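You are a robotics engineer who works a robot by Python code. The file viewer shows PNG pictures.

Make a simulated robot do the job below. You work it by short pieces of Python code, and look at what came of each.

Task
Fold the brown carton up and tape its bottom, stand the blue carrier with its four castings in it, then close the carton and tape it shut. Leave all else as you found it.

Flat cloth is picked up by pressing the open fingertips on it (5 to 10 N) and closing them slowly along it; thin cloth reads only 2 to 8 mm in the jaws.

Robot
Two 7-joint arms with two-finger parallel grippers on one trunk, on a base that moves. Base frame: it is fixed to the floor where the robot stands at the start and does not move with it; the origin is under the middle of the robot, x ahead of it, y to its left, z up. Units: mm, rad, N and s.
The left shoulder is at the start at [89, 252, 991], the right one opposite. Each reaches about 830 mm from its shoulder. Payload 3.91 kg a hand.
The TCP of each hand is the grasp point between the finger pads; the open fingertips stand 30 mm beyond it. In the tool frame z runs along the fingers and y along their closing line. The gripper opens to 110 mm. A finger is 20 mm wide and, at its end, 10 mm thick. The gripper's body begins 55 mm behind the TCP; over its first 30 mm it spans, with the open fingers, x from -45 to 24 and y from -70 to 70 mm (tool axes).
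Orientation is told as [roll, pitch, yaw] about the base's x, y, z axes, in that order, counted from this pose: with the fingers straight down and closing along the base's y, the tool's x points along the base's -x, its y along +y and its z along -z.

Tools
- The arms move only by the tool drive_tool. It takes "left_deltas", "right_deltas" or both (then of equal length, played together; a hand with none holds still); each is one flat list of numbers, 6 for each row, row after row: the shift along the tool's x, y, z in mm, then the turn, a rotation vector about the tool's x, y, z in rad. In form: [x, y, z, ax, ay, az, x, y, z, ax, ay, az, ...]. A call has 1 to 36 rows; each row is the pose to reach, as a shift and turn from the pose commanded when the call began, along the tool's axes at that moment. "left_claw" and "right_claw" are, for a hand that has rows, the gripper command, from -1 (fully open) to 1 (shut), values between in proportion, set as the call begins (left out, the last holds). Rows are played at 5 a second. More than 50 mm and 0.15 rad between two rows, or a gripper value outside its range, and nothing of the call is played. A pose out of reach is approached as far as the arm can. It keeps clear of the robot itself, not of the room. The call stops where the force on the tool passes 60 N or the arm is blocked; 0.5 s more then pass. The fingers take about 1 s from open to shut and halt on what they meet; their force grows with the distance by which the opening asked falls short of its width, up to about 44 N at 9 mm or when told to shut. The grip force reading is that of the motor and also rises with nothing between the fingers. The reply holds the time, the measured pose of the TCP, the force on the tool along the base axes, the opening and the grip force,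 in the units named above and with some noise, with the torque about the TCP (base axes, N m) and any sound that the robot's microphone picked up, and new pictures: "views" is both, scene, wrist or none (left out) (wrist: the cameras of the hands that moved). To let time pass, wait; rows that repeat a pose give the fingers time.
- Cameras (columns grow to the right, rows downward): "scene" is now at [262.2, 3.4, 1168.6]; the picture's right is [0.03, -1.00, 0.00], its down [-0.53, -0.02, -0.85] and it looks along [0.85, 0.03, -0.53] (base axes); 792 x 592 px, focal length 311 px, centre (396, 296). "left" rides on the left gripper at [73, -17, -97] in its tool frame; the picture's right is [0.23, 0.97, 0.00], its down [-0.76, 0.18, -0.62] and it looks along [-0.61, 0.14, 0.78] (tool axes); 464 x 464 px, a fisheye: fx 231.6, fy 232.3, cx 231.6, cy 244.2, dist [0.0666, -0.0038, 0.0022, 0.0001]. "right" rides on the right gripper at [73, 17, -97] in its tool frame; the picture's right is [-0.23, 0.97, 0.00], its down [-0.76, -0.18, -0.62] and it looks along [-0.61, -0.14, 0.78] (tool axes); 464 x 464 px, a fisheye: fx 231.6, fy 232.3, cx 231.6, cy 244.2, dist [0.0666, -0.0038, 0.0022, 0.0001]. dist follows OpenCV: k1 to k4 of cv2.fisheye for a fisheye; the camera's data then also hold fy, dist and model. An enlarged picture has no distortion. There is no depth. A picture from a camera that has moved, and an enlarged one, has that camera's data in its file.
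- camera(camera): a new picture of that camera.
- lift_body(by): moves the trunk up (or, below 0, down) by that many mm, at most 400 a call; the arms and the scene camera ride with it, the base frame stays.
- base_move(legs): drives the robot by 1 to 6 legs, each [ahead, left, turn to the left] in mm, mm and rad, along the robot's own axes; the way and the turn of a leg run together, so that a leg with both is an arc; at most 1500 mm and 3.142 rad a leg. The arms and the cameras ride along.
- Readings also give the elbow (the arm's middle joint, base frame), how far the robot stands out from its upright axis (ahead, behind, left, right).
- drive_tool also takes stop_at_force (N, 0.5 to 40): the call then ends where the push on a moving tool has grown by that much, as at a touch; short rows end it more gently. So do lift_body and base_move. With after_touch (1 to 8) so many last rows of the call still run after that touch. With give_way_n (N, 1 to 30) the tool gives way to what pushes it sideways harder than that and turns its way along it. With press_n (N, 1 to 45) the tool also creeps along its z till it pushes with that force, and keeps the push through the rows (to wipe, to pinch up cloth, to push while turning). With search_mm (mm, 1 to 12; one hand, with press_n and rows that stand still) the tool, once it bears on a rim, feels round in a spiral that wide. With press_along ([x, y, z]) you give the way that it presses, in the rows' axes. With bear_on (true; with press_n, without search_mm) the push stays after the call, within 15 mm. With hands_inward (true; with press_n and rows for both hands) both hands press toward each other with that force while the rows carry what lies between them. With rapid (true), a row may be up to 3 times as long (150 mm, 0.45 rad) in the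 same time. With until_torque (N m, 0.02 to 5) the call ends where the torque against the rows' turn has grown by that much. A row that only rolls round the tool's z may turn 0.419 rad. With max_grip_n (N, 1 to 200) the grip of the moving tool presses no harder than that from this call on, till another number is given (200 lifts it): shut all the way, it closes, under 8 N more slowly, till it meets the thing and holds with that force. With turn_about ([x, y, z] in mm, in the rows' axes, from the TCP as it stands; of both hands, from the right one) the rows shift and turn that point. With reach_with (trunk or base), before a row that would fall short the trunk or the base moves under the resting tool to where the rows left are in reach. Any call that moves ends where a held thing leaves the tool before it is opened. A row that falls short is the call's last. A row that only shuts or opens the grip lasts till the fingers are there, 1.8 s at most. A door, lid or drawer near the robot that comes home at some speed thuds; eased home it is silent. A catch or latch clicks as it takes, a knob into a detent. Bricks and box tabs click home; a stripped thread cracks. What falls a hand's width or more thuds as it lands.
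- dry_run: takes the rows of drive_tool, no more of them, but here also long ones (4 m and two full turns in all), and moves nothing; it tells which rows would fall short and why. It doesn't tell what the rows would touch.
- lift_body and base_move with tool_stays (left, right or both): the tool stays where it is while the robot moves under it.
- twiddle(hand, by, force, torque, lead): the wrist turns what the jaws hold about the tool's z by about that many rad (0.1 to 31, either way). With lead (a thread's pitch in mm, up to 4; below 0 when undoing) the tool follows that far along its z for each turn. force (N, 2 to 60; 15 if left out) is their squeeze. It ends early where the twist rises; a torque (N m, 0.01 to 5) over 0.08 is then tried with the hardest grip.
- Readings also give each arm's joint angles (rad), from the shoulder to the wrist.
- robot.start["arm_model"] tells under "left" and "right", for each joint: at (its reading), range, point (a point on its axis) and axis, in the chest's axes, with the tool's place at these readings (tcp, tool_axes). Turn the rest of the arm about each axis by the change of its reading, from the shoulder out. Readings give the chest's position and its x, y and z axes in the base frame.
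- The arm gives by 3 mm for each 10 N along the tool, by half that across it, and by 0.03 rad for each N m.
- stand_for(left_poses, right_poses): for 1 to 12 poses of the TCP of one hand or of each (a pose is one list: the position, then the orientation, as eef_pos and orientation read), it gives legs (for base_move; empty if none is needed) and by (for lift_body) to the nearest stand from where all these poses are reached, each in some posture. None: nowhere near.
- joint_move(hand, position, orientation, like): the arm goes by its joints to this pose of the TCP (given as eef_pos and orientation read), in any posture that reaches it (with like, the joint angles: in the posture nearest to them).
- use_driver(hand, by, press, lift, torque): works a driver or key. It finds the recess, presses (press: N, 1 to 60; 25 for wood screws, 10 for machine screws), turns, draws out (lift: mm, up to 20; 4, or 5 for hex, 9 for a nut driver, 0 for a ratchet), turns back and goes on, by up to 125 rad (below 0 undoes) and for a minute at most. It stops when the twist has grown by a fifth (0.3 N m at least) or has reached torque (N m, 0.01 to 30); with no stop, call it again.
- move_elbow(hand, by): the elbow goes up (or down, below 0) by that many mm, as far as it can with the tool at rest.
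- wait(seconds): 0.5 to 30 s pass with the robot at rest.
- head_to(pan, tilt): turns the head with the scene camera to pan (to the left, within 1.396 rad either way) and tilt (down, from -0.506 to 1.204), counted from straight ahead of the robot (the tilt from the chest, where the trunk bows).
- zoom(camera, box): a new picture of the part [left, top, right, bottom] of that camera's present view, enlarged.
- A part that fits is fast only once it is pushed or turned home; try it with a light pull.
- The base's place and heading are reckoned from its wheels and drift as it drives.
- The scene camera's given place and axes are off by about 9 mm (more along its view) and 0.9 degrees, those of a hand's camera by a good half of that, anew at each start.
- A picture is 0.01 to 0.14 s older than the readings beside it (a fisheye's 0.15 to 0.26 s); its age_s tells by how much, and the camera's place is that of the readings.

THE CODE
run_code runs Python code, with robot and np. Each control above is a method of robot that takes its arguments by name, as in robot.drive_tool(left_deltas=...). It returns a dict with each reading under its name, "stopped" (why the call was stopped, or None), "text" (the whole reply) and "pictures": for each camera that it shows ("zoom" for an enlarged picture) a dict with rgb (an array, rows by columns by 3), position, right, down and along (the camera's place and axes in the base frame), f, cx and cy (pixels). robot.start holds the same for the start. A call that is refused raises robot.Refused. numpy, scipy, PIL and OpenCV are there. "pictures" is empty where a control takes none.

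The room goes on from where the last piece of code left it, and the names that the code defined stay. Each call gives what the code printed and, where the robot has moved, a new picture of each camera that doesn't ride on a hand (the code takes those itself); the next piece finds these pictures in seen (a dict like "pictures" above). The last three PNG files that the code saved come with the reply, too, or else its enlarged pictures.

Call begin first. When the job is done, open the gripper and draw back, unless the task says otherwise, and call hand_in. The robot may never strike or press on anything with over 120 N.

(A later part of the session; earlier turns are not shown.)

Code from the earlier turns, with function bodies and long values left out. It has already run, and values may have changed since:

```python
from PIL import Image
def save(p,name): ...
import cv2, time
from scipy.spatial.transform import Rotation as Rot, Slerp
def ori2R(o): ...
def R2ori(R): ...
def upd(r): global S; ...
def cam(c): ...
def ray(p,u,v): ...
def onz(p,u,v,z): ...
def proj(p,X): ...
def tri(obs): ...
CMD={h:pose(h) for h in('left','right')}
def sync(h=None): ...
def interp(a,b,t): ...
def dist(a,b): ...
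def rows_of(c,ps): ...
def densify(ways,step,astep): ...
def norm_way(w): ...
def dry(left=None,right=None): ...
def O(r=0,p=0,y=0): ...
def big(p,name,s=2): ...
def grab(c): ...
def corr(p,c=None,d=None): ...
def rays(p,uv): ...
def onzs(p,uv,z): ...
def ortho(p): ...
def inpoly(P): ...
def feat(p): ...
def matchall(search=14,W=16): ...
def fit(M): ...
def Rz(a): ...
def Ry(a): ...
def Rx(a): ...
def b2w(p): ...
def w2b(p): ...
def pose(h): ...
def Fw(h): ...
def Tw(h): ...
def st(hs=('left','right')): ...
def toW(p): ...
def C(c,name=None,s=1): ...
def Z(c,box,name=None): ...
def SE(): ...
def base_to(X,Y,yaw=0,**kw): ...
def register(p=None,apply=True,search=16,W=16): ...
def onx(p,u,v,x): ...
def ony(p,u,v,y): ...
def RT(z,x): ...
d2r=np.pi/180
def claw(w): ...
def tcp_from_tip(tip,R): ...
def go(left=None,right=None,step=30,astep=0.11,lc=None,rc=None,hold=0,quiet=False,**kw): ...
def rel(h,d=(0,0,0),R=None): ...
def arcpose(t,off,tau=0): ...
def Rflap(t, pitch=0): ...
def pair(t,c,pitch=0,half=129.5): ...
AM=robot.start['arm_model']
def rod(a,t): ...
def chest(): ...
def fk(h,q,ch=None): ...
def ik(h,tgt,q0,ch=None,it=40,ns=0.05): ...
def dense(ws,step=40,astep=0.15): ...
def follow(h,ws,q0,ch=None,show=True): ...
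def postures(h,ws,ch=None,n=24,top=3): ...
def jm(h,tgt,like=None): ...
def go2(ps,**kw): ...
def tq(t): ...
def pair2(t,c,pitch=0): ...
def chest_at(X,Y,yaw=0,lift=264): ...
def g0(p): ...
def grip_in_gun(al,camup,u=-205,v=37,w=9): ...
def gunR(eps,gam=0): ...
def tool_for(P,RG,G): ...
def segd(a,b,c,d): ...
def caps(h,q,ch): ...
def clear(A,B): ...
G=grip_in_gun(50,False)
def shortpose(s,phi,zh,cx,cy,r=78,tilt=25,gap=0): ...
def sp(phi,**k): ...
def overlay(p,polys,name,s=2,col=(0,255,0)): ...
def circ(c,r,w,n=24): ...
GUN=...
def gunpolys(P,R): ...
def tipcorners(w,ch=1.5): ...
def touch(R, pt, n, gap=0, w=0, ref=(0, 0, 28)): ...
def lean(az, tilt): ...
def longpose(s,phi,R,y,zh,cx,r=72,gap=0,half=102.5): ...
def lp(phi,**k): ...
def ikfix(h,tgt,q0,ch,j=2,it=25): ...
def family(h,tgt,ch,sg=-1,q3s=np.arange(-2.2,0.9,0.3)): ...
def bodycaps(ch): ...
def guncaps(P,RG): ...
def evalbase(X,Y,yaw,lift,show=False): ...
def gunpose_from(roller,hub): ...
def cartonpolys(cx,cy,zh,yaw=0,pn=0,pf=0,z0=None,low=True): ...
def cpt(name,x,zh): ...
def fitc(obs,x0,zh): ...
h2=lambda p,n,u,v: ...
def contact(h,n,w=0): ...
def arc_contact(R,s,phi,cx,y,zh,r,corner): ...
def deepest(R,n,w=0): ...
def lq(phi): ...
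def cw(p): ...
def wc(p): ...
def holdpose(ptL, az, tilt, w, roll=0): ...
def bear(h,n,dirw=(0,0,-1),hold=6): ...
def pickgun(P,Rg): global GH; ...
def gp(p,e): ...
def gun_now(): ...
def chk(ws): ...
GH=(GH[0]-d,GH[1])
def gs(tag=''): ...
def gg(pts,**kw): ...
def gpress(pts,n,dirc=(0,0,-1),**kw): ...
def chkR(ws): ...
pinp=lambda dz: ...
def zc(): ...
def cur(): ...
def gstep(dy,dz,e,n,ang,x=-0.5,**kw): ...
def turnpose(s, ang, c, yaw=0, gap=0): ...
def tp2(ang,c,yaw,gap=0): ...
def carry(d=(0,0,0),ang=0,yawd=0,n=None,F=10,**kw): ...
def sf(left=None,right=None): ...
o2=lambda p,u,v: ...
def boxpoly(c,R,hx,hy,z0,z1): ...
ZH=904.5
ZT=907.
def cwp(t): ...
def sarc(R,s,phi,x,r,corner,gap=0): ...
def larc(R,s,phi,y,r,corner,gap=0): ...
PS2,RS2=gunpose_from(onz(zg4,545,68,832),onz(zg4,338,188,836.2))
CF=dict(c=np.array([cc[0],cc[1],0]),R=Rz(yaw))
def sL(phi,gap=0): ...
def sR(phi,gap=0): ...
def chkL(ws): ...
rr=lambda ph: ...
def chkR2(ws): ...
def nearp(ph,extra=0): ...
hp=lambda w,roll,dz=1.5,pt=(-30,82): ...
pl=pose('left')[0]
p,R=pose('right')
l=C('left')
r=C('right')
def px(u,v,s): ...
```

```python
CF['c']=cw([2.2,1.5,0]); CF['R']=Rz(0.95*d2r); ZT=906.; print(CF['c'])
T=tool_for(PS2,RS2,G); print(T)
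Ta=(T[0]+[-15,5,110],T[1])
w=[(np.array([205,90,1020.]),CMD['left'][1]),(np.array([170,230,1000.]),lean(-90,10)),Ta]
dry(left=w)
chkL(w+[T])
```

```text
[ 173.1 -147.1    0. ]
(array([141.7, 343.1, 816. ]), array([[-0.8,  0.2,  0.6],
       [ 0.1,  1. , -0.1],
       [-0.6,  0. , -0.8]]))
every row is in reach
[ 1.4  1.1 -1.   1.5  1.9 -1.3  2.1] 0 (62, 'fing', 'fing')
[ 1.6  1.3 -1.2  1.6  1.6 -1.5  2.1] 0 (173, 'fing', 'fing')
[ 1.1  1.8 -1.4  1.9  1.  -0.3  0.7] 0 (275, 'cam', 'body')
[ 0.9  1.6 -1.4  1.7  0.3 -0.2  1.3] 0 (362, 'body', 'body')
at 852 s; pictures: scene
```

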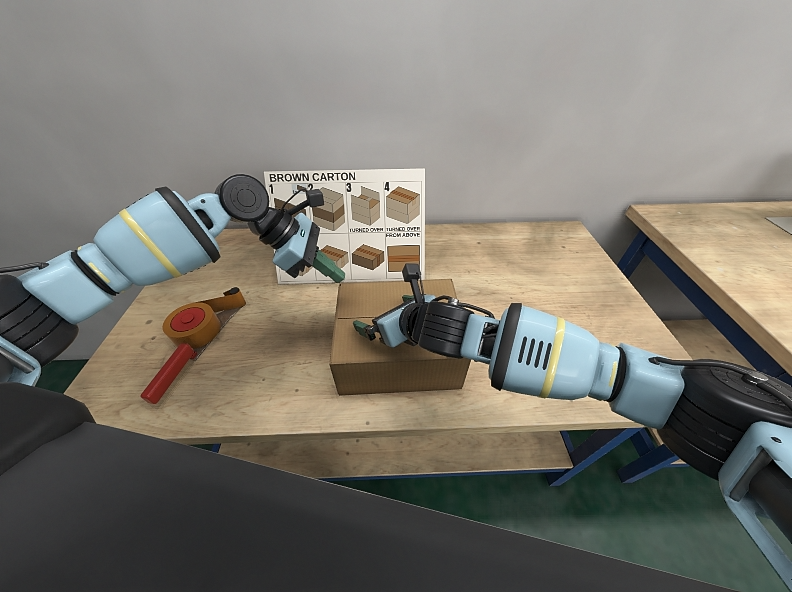

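```python
ch=chest()
for nm,t in (('Ta',Ta),('T',T),('mid',gp([130,230,ZT+40],55)),('tr',gp([90,150,ZT+90],62)),('st',gp([0,-168,ZT-55],92)),('end',gp([0,140,ZT-58],25))):
    print(nm,t[0])
    for q,m in family('left',t,ch): print('   ',q,round(m,2),fk('left',q,ch)[2][3])
print(AM['left']['range'])
```

```text
Ta [126.7 348.1 926. ]
    [ 2.1  1.9 -2.2  1.9  1.1 -0.6  0.4] 0.37 [-273.1  453.  1173. ]
    [ 1.7  1.8 -1.9  1.9  1.1 -0.5  0.5] 0.57 [-257.3  453.9 1208.4]
    [ 1.4  1.8 -1.6  1.9  1.  -0.4  0.6] 0.57 [-243.9  451.5 1232.8]
    [ 1.   1.8 -1.3  1.9  1.  -0.3  0.7] 0.57 [-229.3  446.8 1255.5]
    [ 0.6  1.9 -1.   1.9  0.7 -0.2  1.1] 0.57 [-208.7  437.4 1282.4]
    [ 0.1  2.  -0.7  1.9 -0.6 -0.2  2.6] 0.4 [-157.4  403.5 1330.7]
    [ 0.3  0.4  0.8  1.9  0.7 -1.6 -0.4] 0.45 [-240.8  271.7  915.9]
T [141.7 343.1 816. ]
    [ 1.7  1.5 -2.2  1.7  0.3 -0.2  1.4] 0.37 [-177.5  435.3 1187.1]
    [ 1.4  1.6 -1.9  1.7  0.3 -0.2  1.3] 0.67 [-178.9  435.6 1185.6]
    [ 1.1  1.6 -1.6  1.7  0.3 -0.2  1.3] 0.81 [-180.   435.9 1184.5]
    [ 0.8  1.6 -1.3  1.7  0.3 -0.2  1.3] 0.81 [-181.2  436.2 1183.4]
    [ 0.5  1.6 -1.   1.7  0.4 -0.2  1.3] 0.81 [-182.5  436.6 1182.1]
    [ 0.2  1.5 -0.7  1.7  0.4 -0.2  1.2] 0.81 [-184.5  437.1 1180.3]
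    [-0.1  1.5 -0.4  1.7  0.5 -0.2  1.1] 0.81 [-188.3  437.9 1176.6]
    [-0.3  1.5 -0.1  1.7  0.7 -0.3  0.9] 0.81 [-202.8  440.1 1160.7]
    [-0.2  1.1  0.2  1.7  1.  -0.6  0.2] 0.81 [-263.6  421.3 1065.5]
    [ 0.   0.6  0.5  1.7  0.9 -1.  -0.3] 0.81 [-284.3  327.1  947. ]
    [ 0.3  0.3  0.8  1.7  0.6 -1.3 -0.7] 0.66 [-240.   216.3  893.8]
mid [ 289.4  173.7 1136.1]
    [ 2.5  1.3 -2.2  1.8  1.3 -0.5 -1.9] 0.37 [-118.5  405.2 1252.4]
    [ 2.2  1.4 -1.9  1.8  1.3 -0.6 -2. ] 0.67 [-117.8  407.  1233.9]
    [ 2.   1.4 -1.6  1.8  1.3 -0.6 -2. ] 0.73 [-117.   407.3 1218. ]
    [ 1.7  1.4 -1.3  1.8  1.2 -0.7 -2. ] 0.73 [-115.9  406.6 1202.4]
    [ 1.5  1.3 -1.   1.8  1.2 -0.8 -2.1] 0.73 [-114.2  404.6 1184.7]
    [ 1.2  1.3 -0.7  1.8  1.2 -0.8 -2.1] 0.73 [-111.5  399.8 1161.4]
    [ 1.   1.2 -0.4  1.8  1.1 -1.  -2.2] 0.73 [-105.9  387.4 1126. ]
    [ 0.9  1.  -0.1  1.8  1.  -1.2 -2.3] 0.7 [ -92.7  351.9 1069.8]
    [ 0.9  0.6  0.2  1.8  0.8 -1.5 -2.5] 0.46 [ -65.4  266.4 1009.5]
    [ 1.1  0.2  0.5  1.8  0.5 -1.7 -2.9] 0.11 [-32.  148.5 999.1]
tr [ 251.1   69.2 1195.5]
    [ 2.6  1.1 -2.2  2.   1.1 -0.8 -1.6] 0.33 [ -86.2  366.8 1310.5]
    [ 2.4  1.2 -1.9  2.   1.1 -0.9 -1.6] 0.54 [ -78.5  371.5 1277.5]
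    [ 2.1  1.2 -1.6  2.   1.1 -1.  -1.7] 0.54 [ -71.7  371.7 1248.8]
    [ 1.9  1.2 -1.3  2.   1.  -1.1 -1.8] 0.55 [ -65.   368.5 1220.8]
    [ 1.7  1.1 -1.   2.   1.  -1.2 -1.8] 0.55 [ -57.6  360.9 1189.7]
    [ 1.4  1.  -0.7  2.   0.9 -1.3 -1.9] 0.55 [ -48.4  345.  1151.4]
    [ 1.3  0.9 -0.4  2.   0.8 -1.5 -2. ] 0.53 [ -36.4  310.2 1101.4]
    [ 1.2  0.6 -0.1  2.   0.6 -1.7 -2.3] 0.3 [ -22.4  234.7 1044.6]
    [ 1.2  0.2  0.2  2.   0.3 -1.9 -2.7] 0.11 [ -15.5  112.  1019.3]
st [ 168.2 -358.7 1056.3]
    [ 2.  -0.3 -1.9  1.1  1.  -1.4 -1.4] 0.15 [ -15.3  -66.3 1246.1]
    [ 1.8 -0.2 -1.6  1.1  0.7 -1.6 -1.6] 0.18 [  -8.3  -58.2 1191.8]
    [ 1.6 -0.2 -1.3  1.1  0.3 -1.7 -1.7] 0.16 [ -19.7  -62.  1138. ]
    [ 1.4 -0.3 -1.   1.1 -0.1 -1.7 -2. ] 0.08 [ -48.4  -77.4 1091.9]
end [159.5 164.7 968.3]
    [ 1.9  1.6 -2.2  2.  -1.3 -0.3  0.8] 0.37 [-183.8  437.8 1192.4]
    [ 1.6  1.6 -1.9  2.  -1.3 -0.3  0.8] 0.48 [-183.2  437.6 1193.2]
    [ 1.3  1.6 -1.6  2.  -1.3 -0.3  0.8] 0.48 [-182.8  437.5 1193.8]
    [ 1.   1.6 -1.3  2.  -1.3 -0.3  0.8] 0.48 [-182.4  437.4 1194.4]
    [ 0.7  1.6 -1.   2.  -1.3 -0.3  0.8] 0.48 [-181.8  437.2 1195.1]
    [ 0.4  1.6 -0.7  2.  -1.3 -0.3  0.8] 0.48 [-181.1  437.  1196.2]
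    [ 0.1  1.6 -0.4  2.  -1.3 -0.4  0.8] 0.48 [-179.4  436.5 1198.4]
    [-0.4  1.8 -0.1  2.  -1.3 -0.5  0.9] 0.48 [-146.1  421.7 1238.6]
    [-0.5  1.5  0.2  2.  -1.3 -0.3  0.7] 0.48 [-191.2  439.4 1182.4]
    [-0.8  1.6  0.5  2.  -1.3 -0.3  0.7] 0.33 [-185.4  438.1 1190.2]
[[-1.2  3. ]
 [-0.4  2.6]
 [-2.6  2.6]
 [ 0.   2.5]
 [-2.9  2.9]
 [-2.   2. ]
 [-3.   3. ]]
at 852 s; pictures: none, as the robot has not moved
```

```python
go(left=w,step=20,astep=0.08,lc=claw(50),hold=3); st(['right'])
l=C('left'); overlay(l,gunpolys(PS2,RS2),'a.png',3)
s=C('scene'); overlay(s,gunpolys(PS2,RS2),'b.png',2)
```

```text
left p [126.1 348.9 925.8] o [0.0, -0.69, -0.18] F [-0.3  0.3 -1.1] T [-0.01, 0.01, -0.02] w 49.8 g 0.2 elb [-235.  450. 1246.] q [ 1.2  1.8 -1.5  1.9  1.  -0.3  0.7]
right p [ 158.3 -125.1  929.5] o [0.0, 0.95, -2.56] F [-0.6 -0.1 19.1] T [0.22, -0.3, -0.03] w 109.9 g 0.1 elb [-129. -470. 1085.] q [ 1.5  0.2 -1.6  1.5  0.5 -0.7 -2.3]
at 860 s; pictures: scene, a.png, b.png
```

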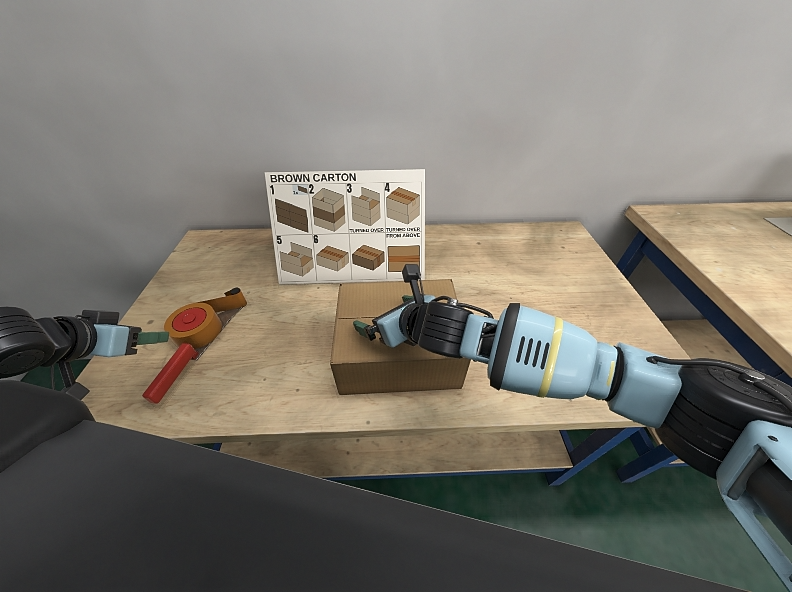

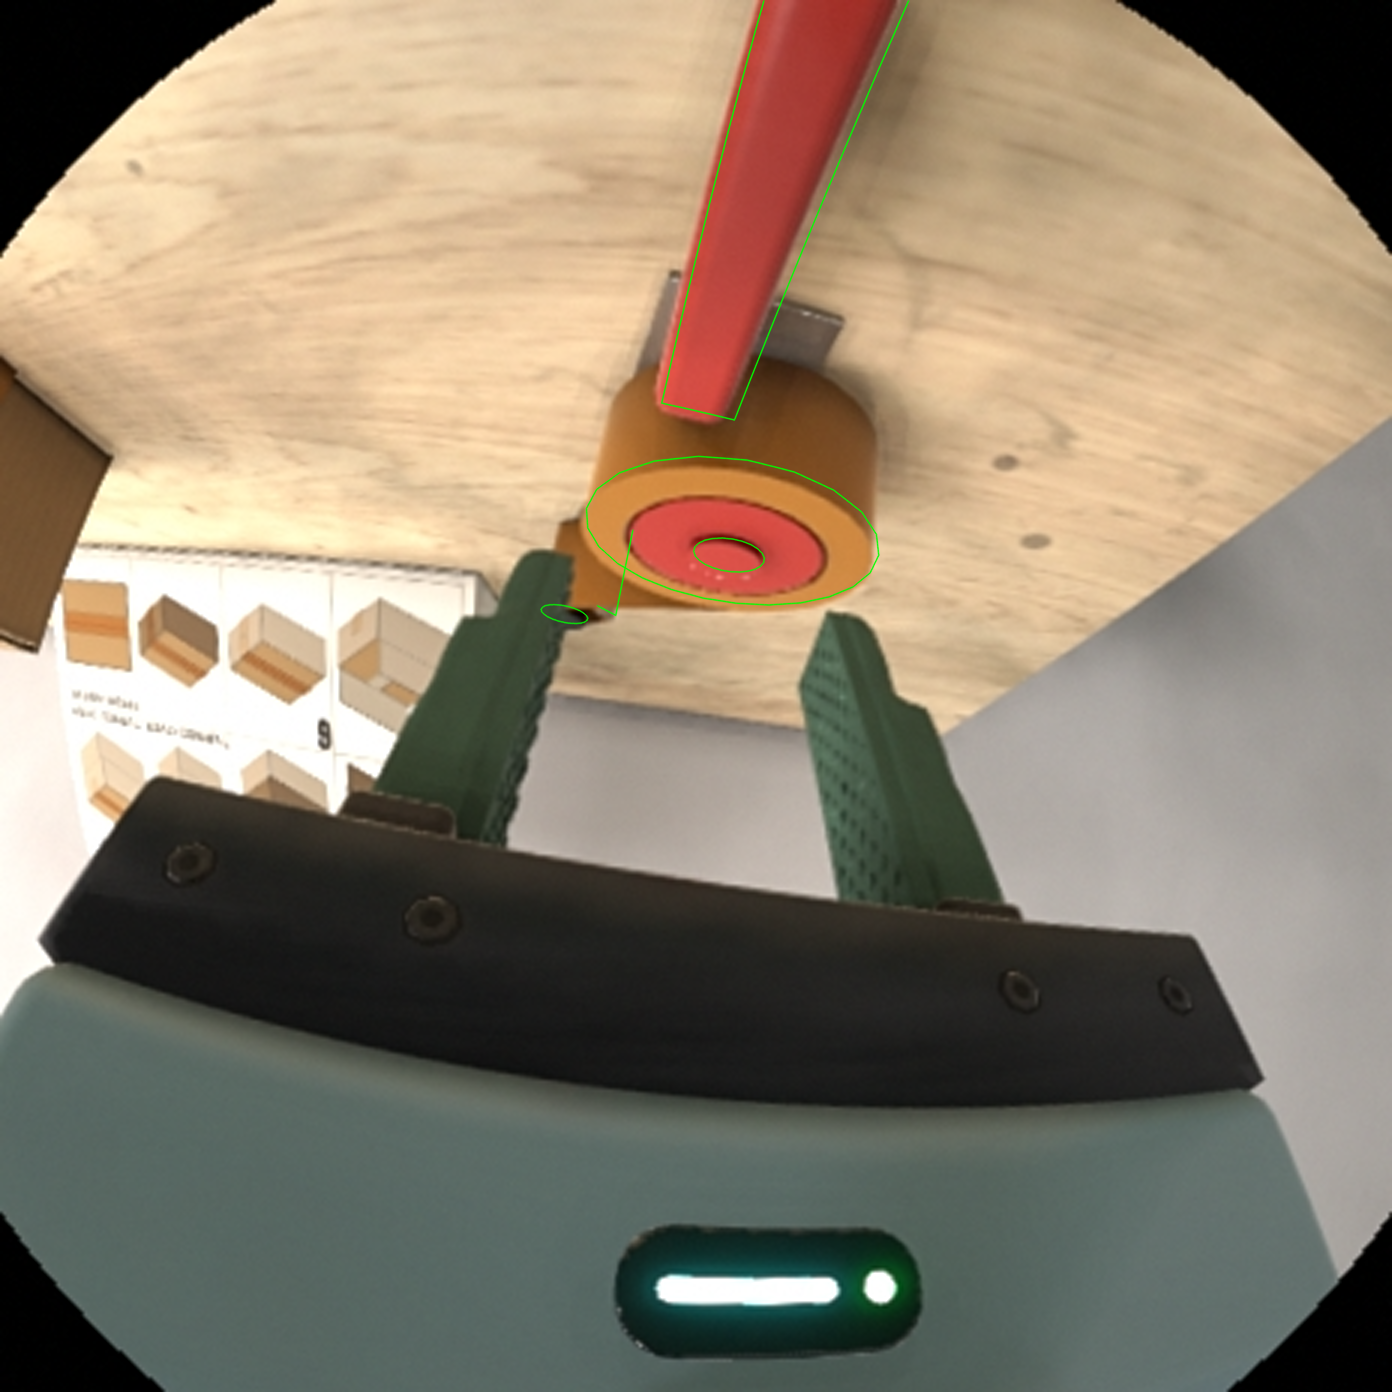

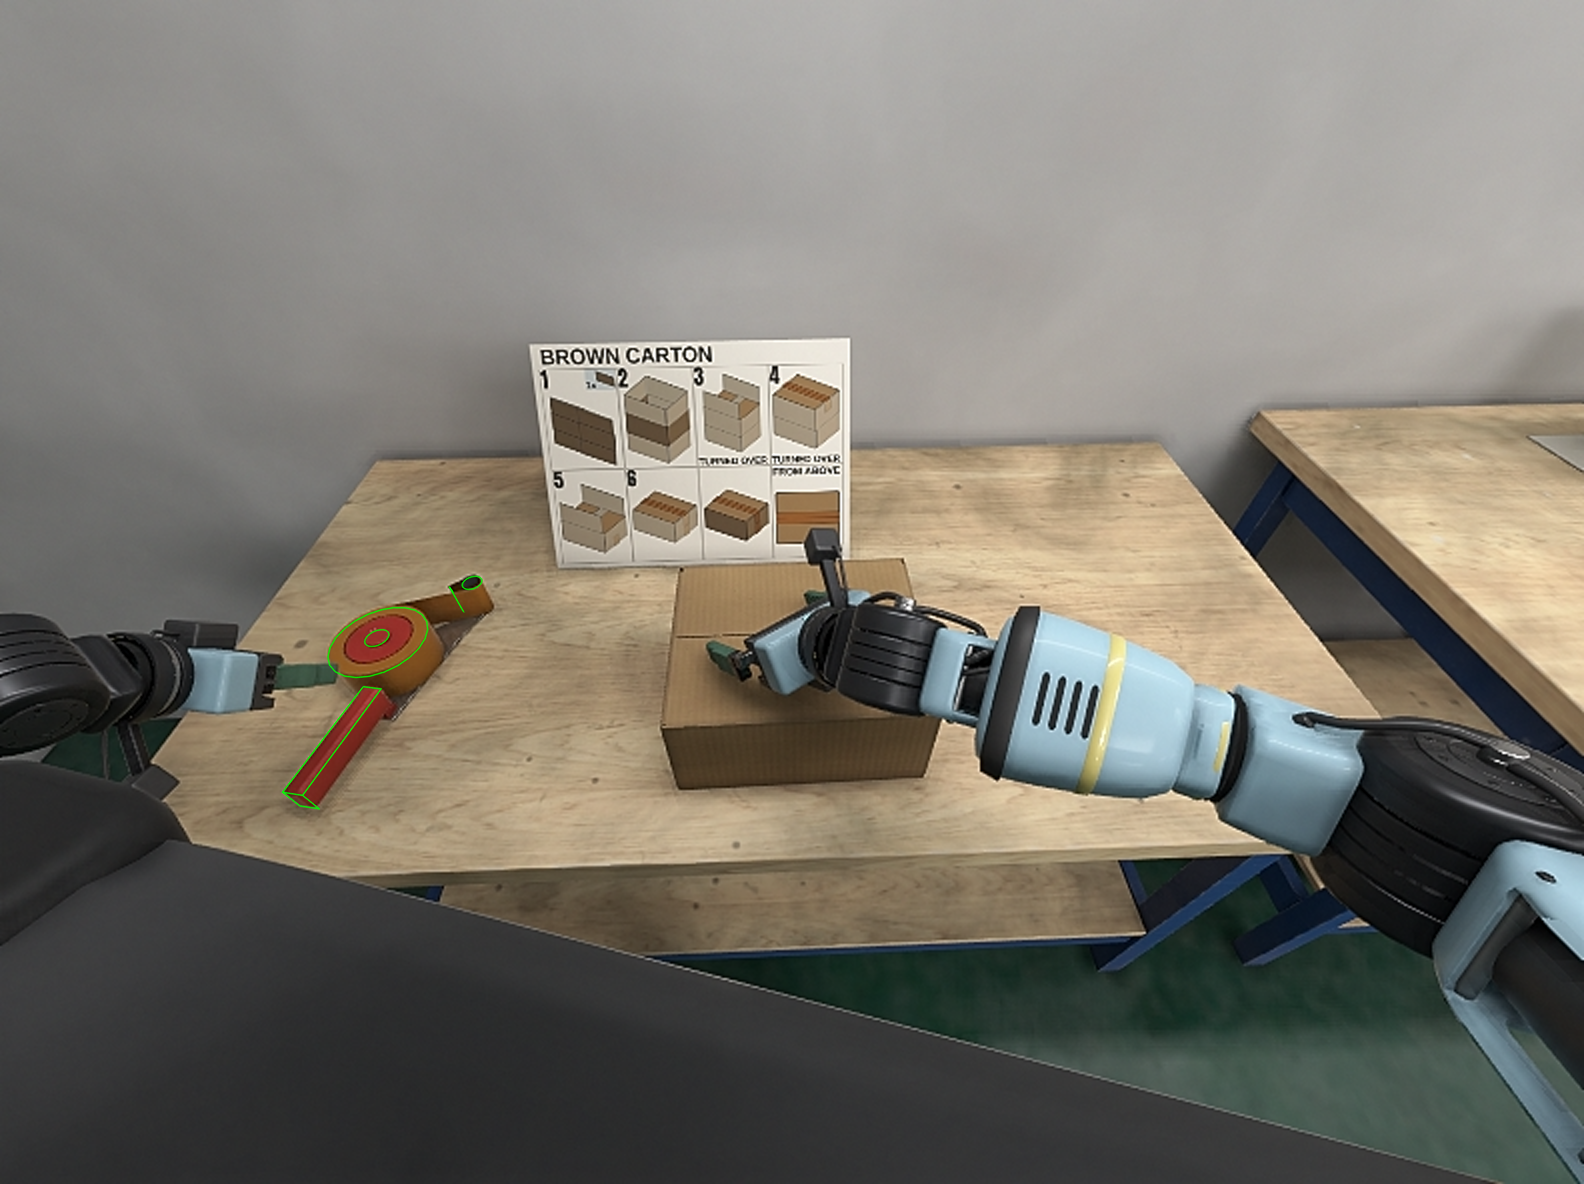

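```python
pickgun(PS2+[0,-1,0],RS2); st(['right'])
```

```text
left p [141.  342.1 817. ] o [0.0, -0.69, -0.18] F [-0.3 -0.5 -0.2] T [-0.02, 0.0, -0.03] w 49.8 g 0.1 elb [-176.  433. 1183.] q [ 1.2  1.5 -1.7  1.7  0.3 -0.2  1.3]
GH [-206.    36.5    9.8]
left p [140.1 341.1 858.9] o [-0.0, -0.69, -0.18] F [ 0.1 -0.  -4.3] T [0.01, 0.39, 0.01] w 21.7 g 44.1 elb [-195.  445. 1204.] q [ 1.2  1.6 -1.6  1.8  0.7 -0.3  1. ]
right p [ 158.7 -125.2  929.6] o [0.0, 0.95, -2.56] F [-0.1 -0.1 20. ] T [0.25, -0.29, 0.01] w 109.9 g 0.0 elb [-131. -471. 1084.] q [ 1.5  0.2 -1.6  1.5  0.5 -0.7 -2.3]
at 874 s; pictures: scene, a.png
```

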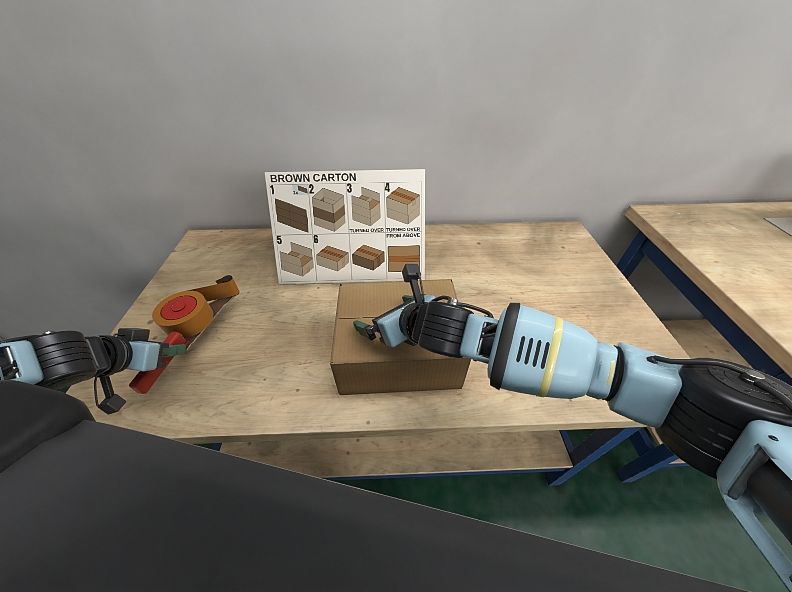

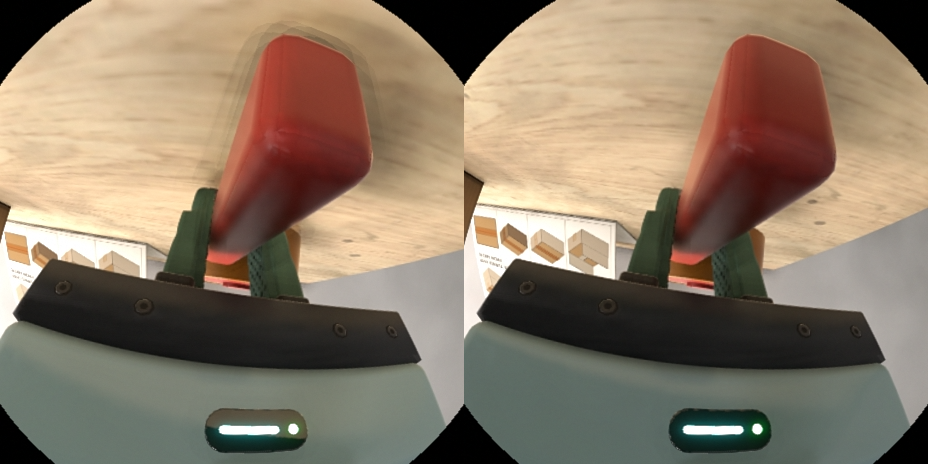

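```python
Lref=C('left')['rgb']
c0=CMD['left']; mid=gp([130,230,ZT+40],55)
w=[(c0[0]+[0,-10,130],c0[1]),gp([90,300,ZT+50],45),gp([110,230,ZT+60],55)]
ps,idx=dense([c0]+w)
for i,t in enumerate(ps):
    if i%3==0 or i in idx:
        RG=t[1]@GH[1].T; P=t[0]-RG@GH[0]; A=np.vstack(gunpolys(P,RG)); print(i,t[0],P,A.min(0),A.max(0))
chk(w); dry(left=w)
```

```text
0 [141.7 342.1 858. ] [337.4 268.  848.2] [ 53.3 256.  824.2] [349.4 402.  877.2]
3 [141.7 334.6 955.5] [337.4 260.5 945.7] [ 53.3 248.5 921.7] [349.4 394.5 974.7]
4 [141.7 332.1 988. ] [337.4 258.  978.2] [ 53.3 246.  954.2] [ 349.4  392.  1007.2]
6 [ 154.   325.2 1004.4] [333.1 216.9 995.7] [ 68.2 200.8 973.3] [ 342.1  373.2 1039.3]
9 [ 172.5  315.  1029. ] [ 316.2  164.2 1006.8] [ 97.2 143.8 999.1] [ 329.4  388.1 1083.9]
12 [ 190.9  304.8 1053.6] [ 292.7  129.1 1002.2] [ 132.3  107.  1006.2] [ 315.3  392.7 1113.5]
15 [ 209.4  294.5 1078.3] [270.5 116.1 987.2] [170.3  94.7 986.8] [ 298.5  385.5 1128.2]
18 [ 227.9  284.3 1102.9] [257.  125.7 969.1] [207.7 107.6 962. ] [ 285.5  371.5 1156.5]
21 [ 246.3  274.1 1127.5] [258.1 154.4 956. ] [228.4 132.1 944. ] [ 282.3  344.1 1197.8]
24 [ 268.   172.8 1155.7] [279.3  84.7 966. ] [249.9  41.7 954. ] [ 303.5  232.3 1234.4]
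[ 1.   1.8 -1.2  2.   1.2 -0.5  0.6] 0 (352, 'body', 'body') (294, 'fore', 'chest')
[ 0.2  2.1 -0.4  1.8  0.6  0.2 -0.9] 0 (203, 'nose', 'fing') (291, 'fore', 'chest')
[-0.   2.3 -0.   1.9  0.6 -0.  -0.8] 0 (177, 'nose', 'fing') (286, 'fore', 'chest')
every row is in reach
at 874 s; pictures: scene
```

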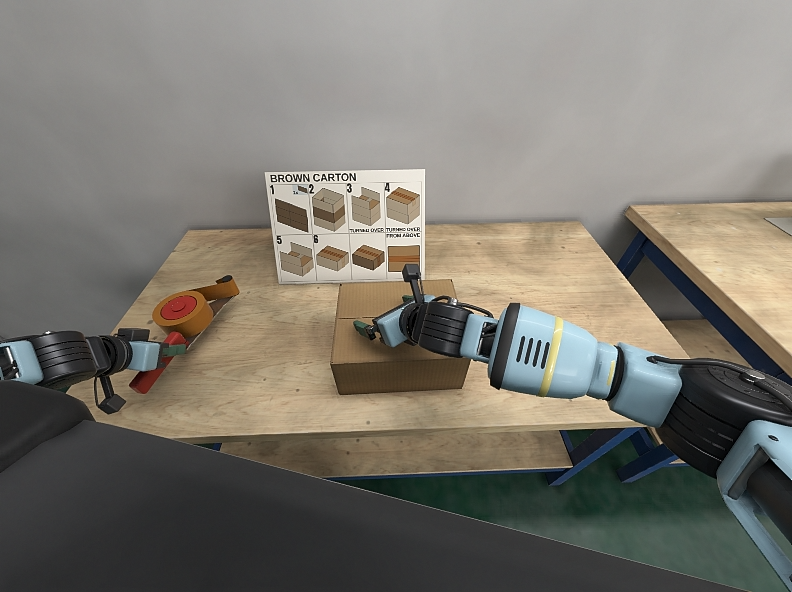

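```python
def interp(a,b,f):
    rv=Rot.from_matrix(a[1].T@b[1]).as_rotvec(); return a[1]@Rot.from_rotvec(rv*f).as_matrix()
def gunpath(w):
    ps,idx=dense([CMD['left']]+w)
    for i,t in enumerate(ps):
        if i%3==0 or i in idx:
            RG=t[1]@GH[1].T; P=t[0]-RG@GH[0]; A=np.vstack(gunpolys(P,RG)); print(i,t[0],P,A.min(0),A.max(0))
m2=gp([100,190,ZT+75],58); print(m2[0])
w=[(np.array([150,260,890.]),c0[1]),(np.array([165,220,960.]),interp(c0,m2,0.15)),(np.array([205,190,1050.]),interp(c0,m2,0.45)),(np.array([240,160,1120.]),interp(c0,m2,0.75)),m2]
gunpath(w); chk(w); dry(left=w)
```

```text
[ 258.8  122.6 1175.1]
0 [141.7 342.1 858. ] [337.4 268.  848.2] [ 53.3 256.  824.2] [349.4 402.  877.2]
Traceback (most recent call last):
  File "code139", line 10, in <module>
    gunpath(w); chk(w); dry(left=w)
    ~~~~~~~^^^
  File "code139", line 7, in gunpath
    RG=t[1]@GH[1].T; P=t[0]-RG@GH[0]; A=np.vstack(gunpolys(P,RG)); print(i,t[0],P,A.min(0),A.max(0))
                                                  ~~~~~~~~^^^^^^
  File "code50", line 11, in gunpolys
    def gunpolys(P,R): return [np.array(g,float)@R.T+P for g in GUN]
                               ~~~~~~~~~~~~~~~~~~~~~^~
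ValueError: operands could not be broadcast together with shapes (24,) (3,)
at 874 s; pictures: none, as the robot has not moved
```

```python
def interp(a,b,t):
    p=a[0]+(b[0]-a[0])*t
    rv=Rot.from_matrix(a[1].T@b[1]).as_rotvec()
    return p,a[1]@Rot.from_rotvec(rv*t).as_matrix()
gunpath(w); chk(w); dry(left=w)
```

```text
0 [141.7 342.1 858. ] [337.4 268.  848.2] [ 53.3 256.  824.2] [349.4 402.  877.2]
3 [150. 260. 890.] [345.7 185.9 880.2] [ 61.6 173.9 856.2] [357.7 319.9 909.2]
6 [165. 220. 960.] [335.9 100.1 942.8] [ 81.1  82.4 926.9] [344.5 275.1 997.1]
9 [ 185.  205. 1005.] [321.9  51.2 966.6] [111.5  29.8 960.6] [ 336.1  281.1 1054.3]
12 [ 205.  190. 1050.] [303.7  19.1 979.7] [146.3  -3.9 984.1] [ 326.4  277.5 1099.5]
15 [ 222.5  175.  1085. ] [284.7   6.6 977. ] [180.8 -16.1 977.8] [ 312.9  264.4 1127.8]
18 [ 240.  160. 1120.] [272.8  13.3 974.1] [214.8  -7.3 969. ] [ 302.8  245.8 1179.1]
21 [ 251.3  137.6 1153. ] [266.4  28.4 974.9] [237.3  -2.3 965.1] [ 294.2  208.6 1226.4]
23 [ 258.8  122.6 1175.1] [269.9  44.6 981. ] [240.6  -5.2 969. ] [ 294.2  178.6 1255.8]
[ 1.1  1.6 -1.4  2.   0.6 -0.5  1.1] 0 (275, 'body', 'body') (286, 'fore', 'chest')
[ 1.1  1.6 -1.2  2.1  0.7 -0.8  0.7] 0 (217, 'nose', 'fing') (266, 'fore', 'chest')
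[ 1.2  1.5 -1.   2.1  0.7 -0.9 -0.2] 0 (144, 'nose', 'fing') (262, 'fore', 'chest')
[ 1.4  1.4 -1.   2.   0.9 -0.9 -1.1] 0 (117, 'nose', 'fing') (265, 'fore', 'chest')
[ 1.5  1.3 -1.   1.9  1.1 -1.  -1.9] 0 (119, 'nose', 'fing') (276, 'fore', 'chest')
every row is in reach
at 874 s; pictures: scene
```

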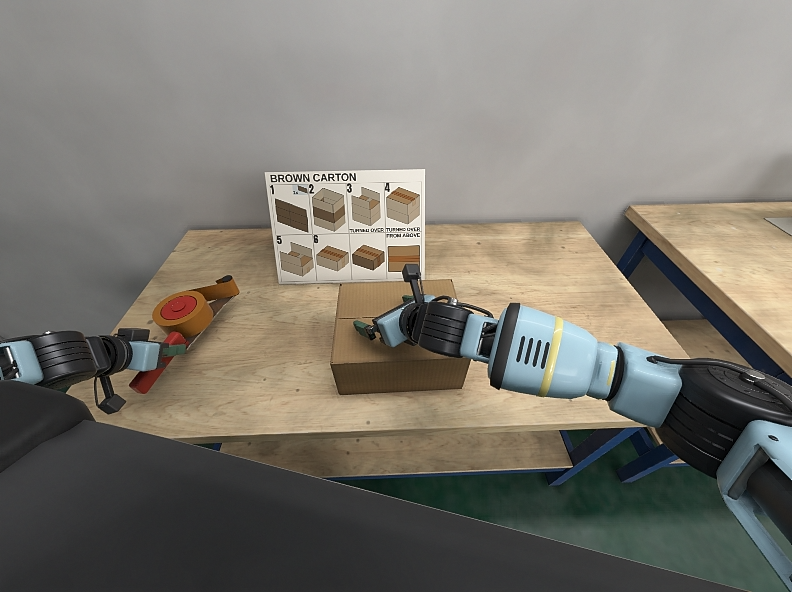

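```python
for t in w:
    r=go(left=t,step=15,astep=0.06,hold=1)
    if r['stopped']: break
upd(robot.wait(seconds=0.5)); st()
P,RG=gun_now()
s=C('scene'); overlay(s,gunpolys(P,RG),'a.png',2)
r=C('right'); overlay(r,gunpolys(P,RG),'b.png',2)
Image.fromarray(np.hstack([Lref,C('left')['rgb']])).save('c.png')
```

```text
left p [148.7 260.2 890.1] o [-0.0, -0.69, -0.18] F [ 0.3  0.6 -4.1] T [-0.03, 0.37, 0.0] w 21.7 g 43.7 elb [-182.  437. 1200.] q [ 1.2  1.6 -1.5  2.   0.6 -0.5  1.1]
left p [164.5 221.4 961.7] o [0.37, -0.68, -0.69] F [-0.1 -0.8 -4.9] T [0.04, 0.37, -0.01] w 21.7 g 44.2 elb [-180.  437. 1200.] q [ 1.3  1.6 -1.4  2.1  0.7 -0.8  0.7]
left p [ 206.   191.  1051.4] o [0.85, -0.3, -1.47] F [-0.2  0.1 -4.4] T [0.23, 0.29, 0.03] w 21.7 g 44.2 elb [-160.  431. 1202.] q [ 1.4  1.5 -1.2  2.1  0.8 -0.9 -0.2]
left p [ 241.   161.  1120.2] o [0.96, 0.26, -2.01] F [-0.1  0.4 -4.7] T [0.36, 0.14, -0.04] w 21.7 g 43.7 elb [-129.  417. 1198.] q [ 1.5  1.4 -1.2  2.   0.9 -0.9 -1.1]
left p [ 259.7  123.5 1175.8] o [0.77, 0.71, -2.56] F [ 0.4  0.6 -3.9] T [0.26, 0.01, 0.0] w 21.7 g 44.2 elb [-102.  395. 1208.] q [ 1.8  1.3 -1.2  1.9  1.1 -0.9 -1.9]
left p [ 259.5  123.5 1175.5] o [0.77, 0.71, -2.56] F [ 0.4  0.  -4.2] T [0.24, 0.03, 0.0] w 21.7 g 44.4 elb [-102.  395. 1208.] q [ 1.8  1.3 -1.2  1.9  1.1 -0.9 -1.9]
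right p [ 158.  -126.6  930.5] o [0.0, 0.95, -2.56] F [-0.2 -0.1 20.4] T [0.27, -0.24, 0.0] w 109.9 g 0.1 elb [-129. -473. 1082.] q [ 1.5  0.2 -1.6  1.5  0.5 -0.7 -2.3]
at 889 s; pictures: scene, a.png, b.png, c.png
```

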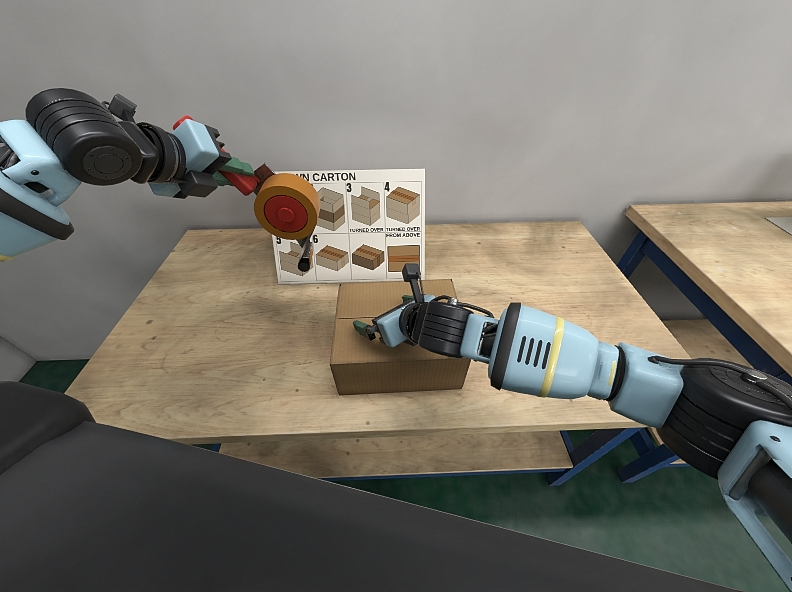

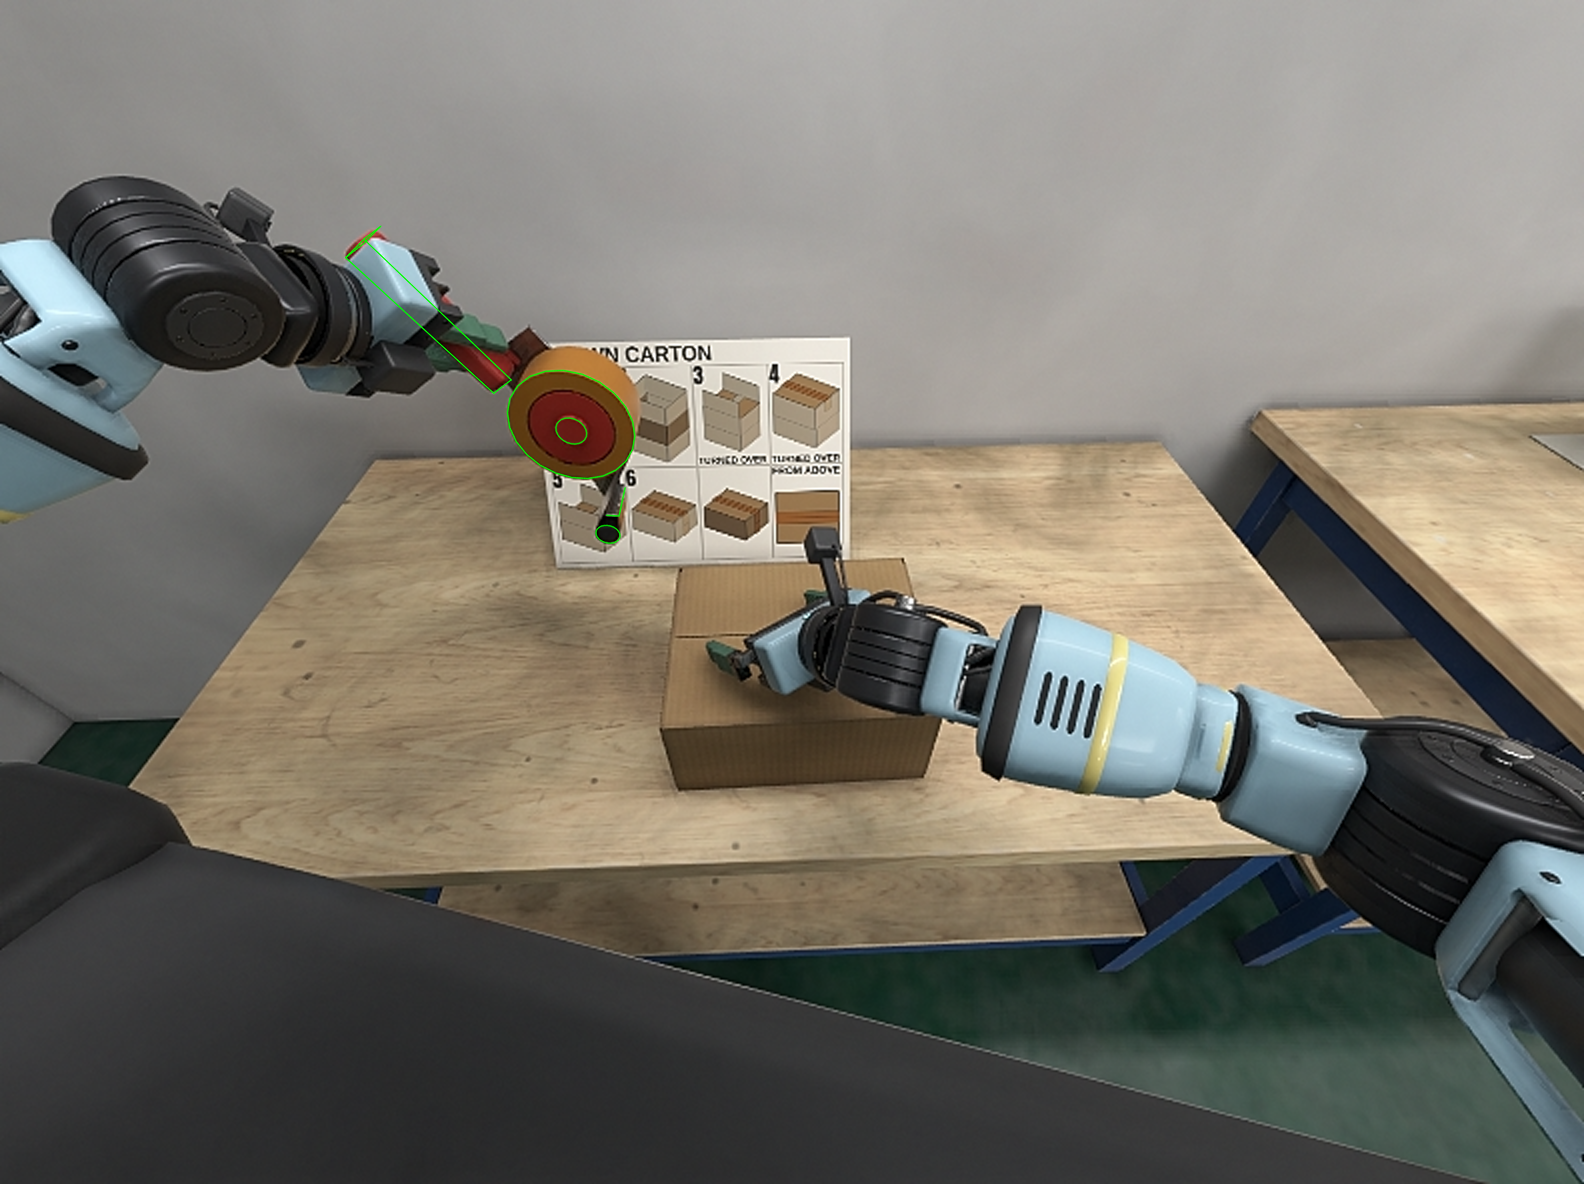

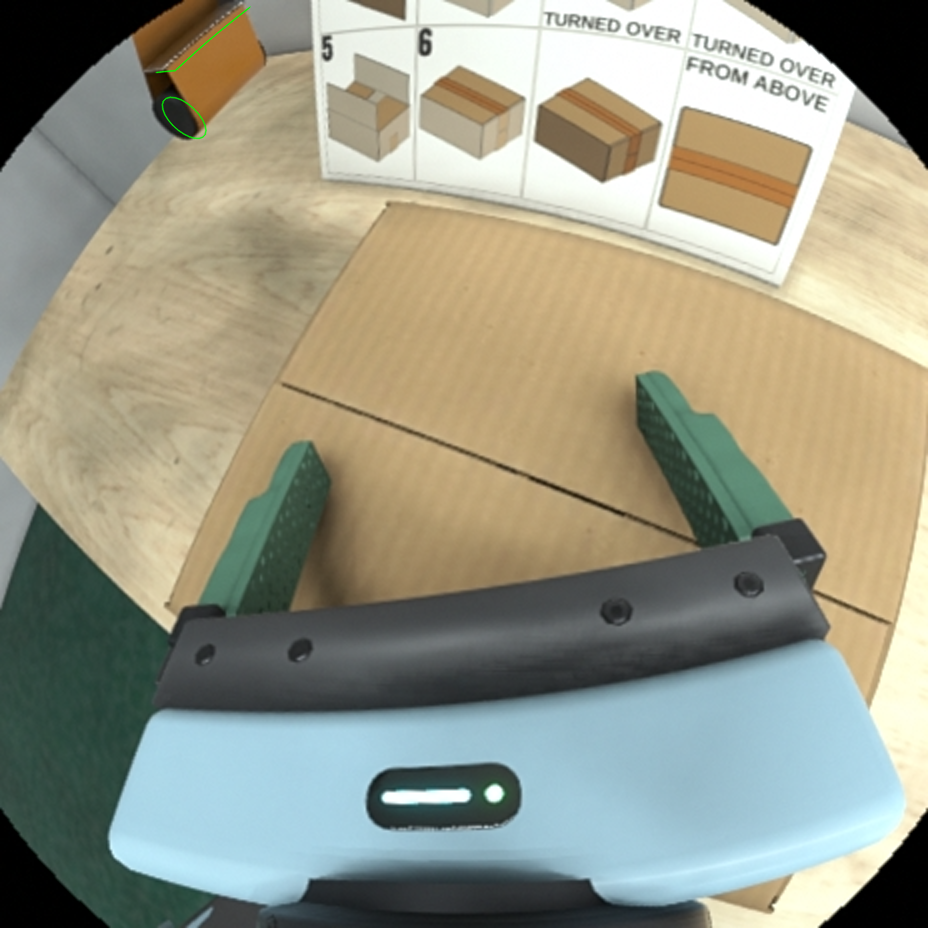

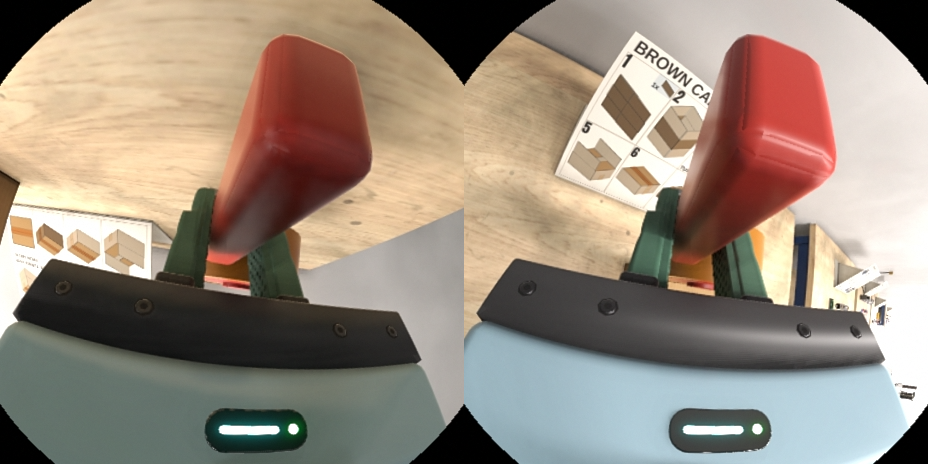

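```python
print([ (np.array(g).mean(0).round(1).tolist(),len(g)) for g in GUN])
za=Z('scene',[270,230,340,285]); zb=Z('right',[55,10,135,90])
overlay(za,gunpolys(P,RG),'a.png',1); overlay(zb,gunpolys(P,RG),'b.png',1); print(za['rgb'].shape,zb['rgb'].shape)
```

```text
[([0.5, 0.0, 24.5], 24), ([-104.8, 61.6, 24.0], 24), ([-106.5, 61.6, 29.0], 24), ([-216.6, 34.8, 14.0], 5), ([-294.0, 37.0, -1.0], 4), ([-13.7, 22.4, 8.0], 3)]
(592, 792, 3) (464, 464, 3)
at 889 s; pictures: a.png, b.png
```

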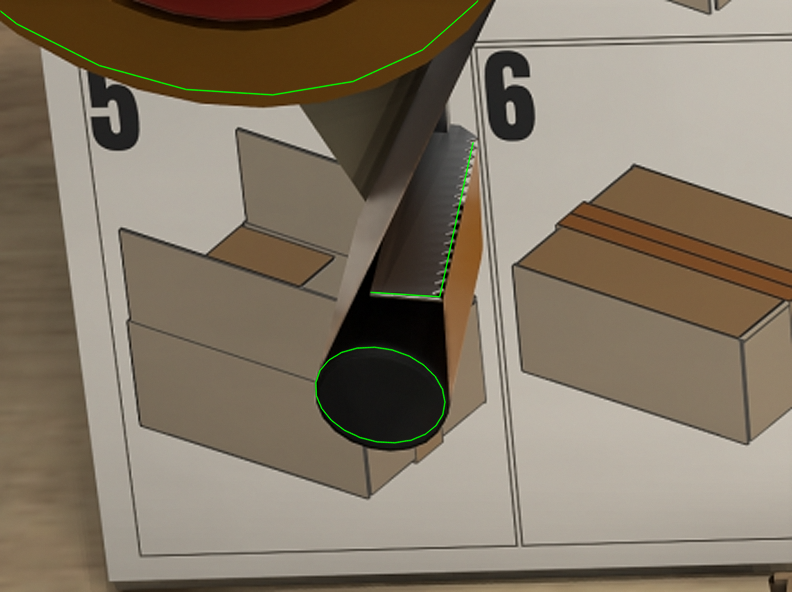

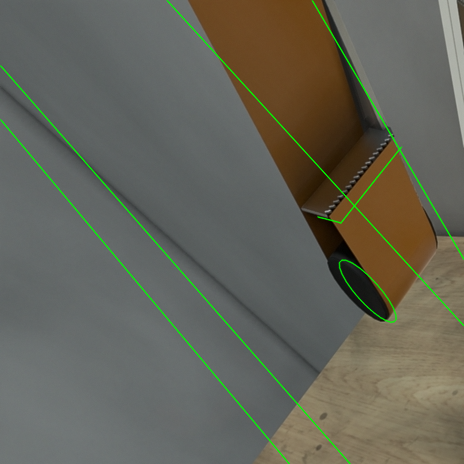

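```python
X,res=tri([(za,382,403),(zb,360,288)]); print(X,res,RG.T@(X-P)-[0,0,24.5])
d=RG.T@(X-P)-[0,0,24.5]
GH=(GH[0]-d*np.array([1,0.5,0.7]),GH[1]); print(GH[0])
w=[gp([90,150,ZT+90],62),gp([70,60,ZT+90],68),gp([65,-100,ZT+90],82),gp([40,-175,ZT+50],88),gp([0,-175,ZT+20],90),gp([0,-168,ZT-55],92),gp([0,-141,ZT-55],92),gp([0,-141,ZT],90),gp([0,-100,ZT+12],85)]
chk(w); dry(left=w)
```

```text
[242.6  43.  984.5] [1.2, 1.2] [-1.6  3.   4. ]
[-204.4   35.     7. ]
[ 1.8  1.2 -1.2  2.   1.  -1.1 -1.8] 0 (115, 'nose', 'fing') (271, 'fore', 'chest')
[ 1.9  0.9 -1.3  2.   0.9 -1.4 -1.6] 0 (55, 'roll', 'cam') (243, 'fore', 'chest')
[ 2.1  0.2 -1.5  1.4  0.9 -1.5 -1.6] 0 (39, 'roll', 'cam') (210, 'fore', 'chest')
[ 2.1 -0.2 -1.6  1.   0.9 -1.5 -1.6] 0 (64, 'nose', 'body') (163, 'fore', 'chest')
[ 2.  -0.2 -1.6  1.1  0.9 -1.6 -1.5] 0 (65, 'body', 'fore') (160, 'fore', 'chest')
[ 1.9 -0.2 -1.7  1.1  0.8 -1.5 -1.5] 0 (0, 'fore', 'fore') (155, 'fore', 'chest')
[ 1.9 -0.1 -1.7  1.2  0.8 -1.6 -1.5] 0 (2, 'fore', 'fore') (168, 'fore', 'chest')
[ 2.  -0.1 -1.7  1.3  0.8 -1.6 -1.5] 0 (28, 'fore', 'fore') (172, 'fore', 'chest')
[ 2.1  0.1 -1.7  1.6  0.9 -1.6 -1.4] 0 (8, 'nose', 'body') (189, 'fore', 'chest')
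every row is in reach
at 889 s; pictures: scene
```

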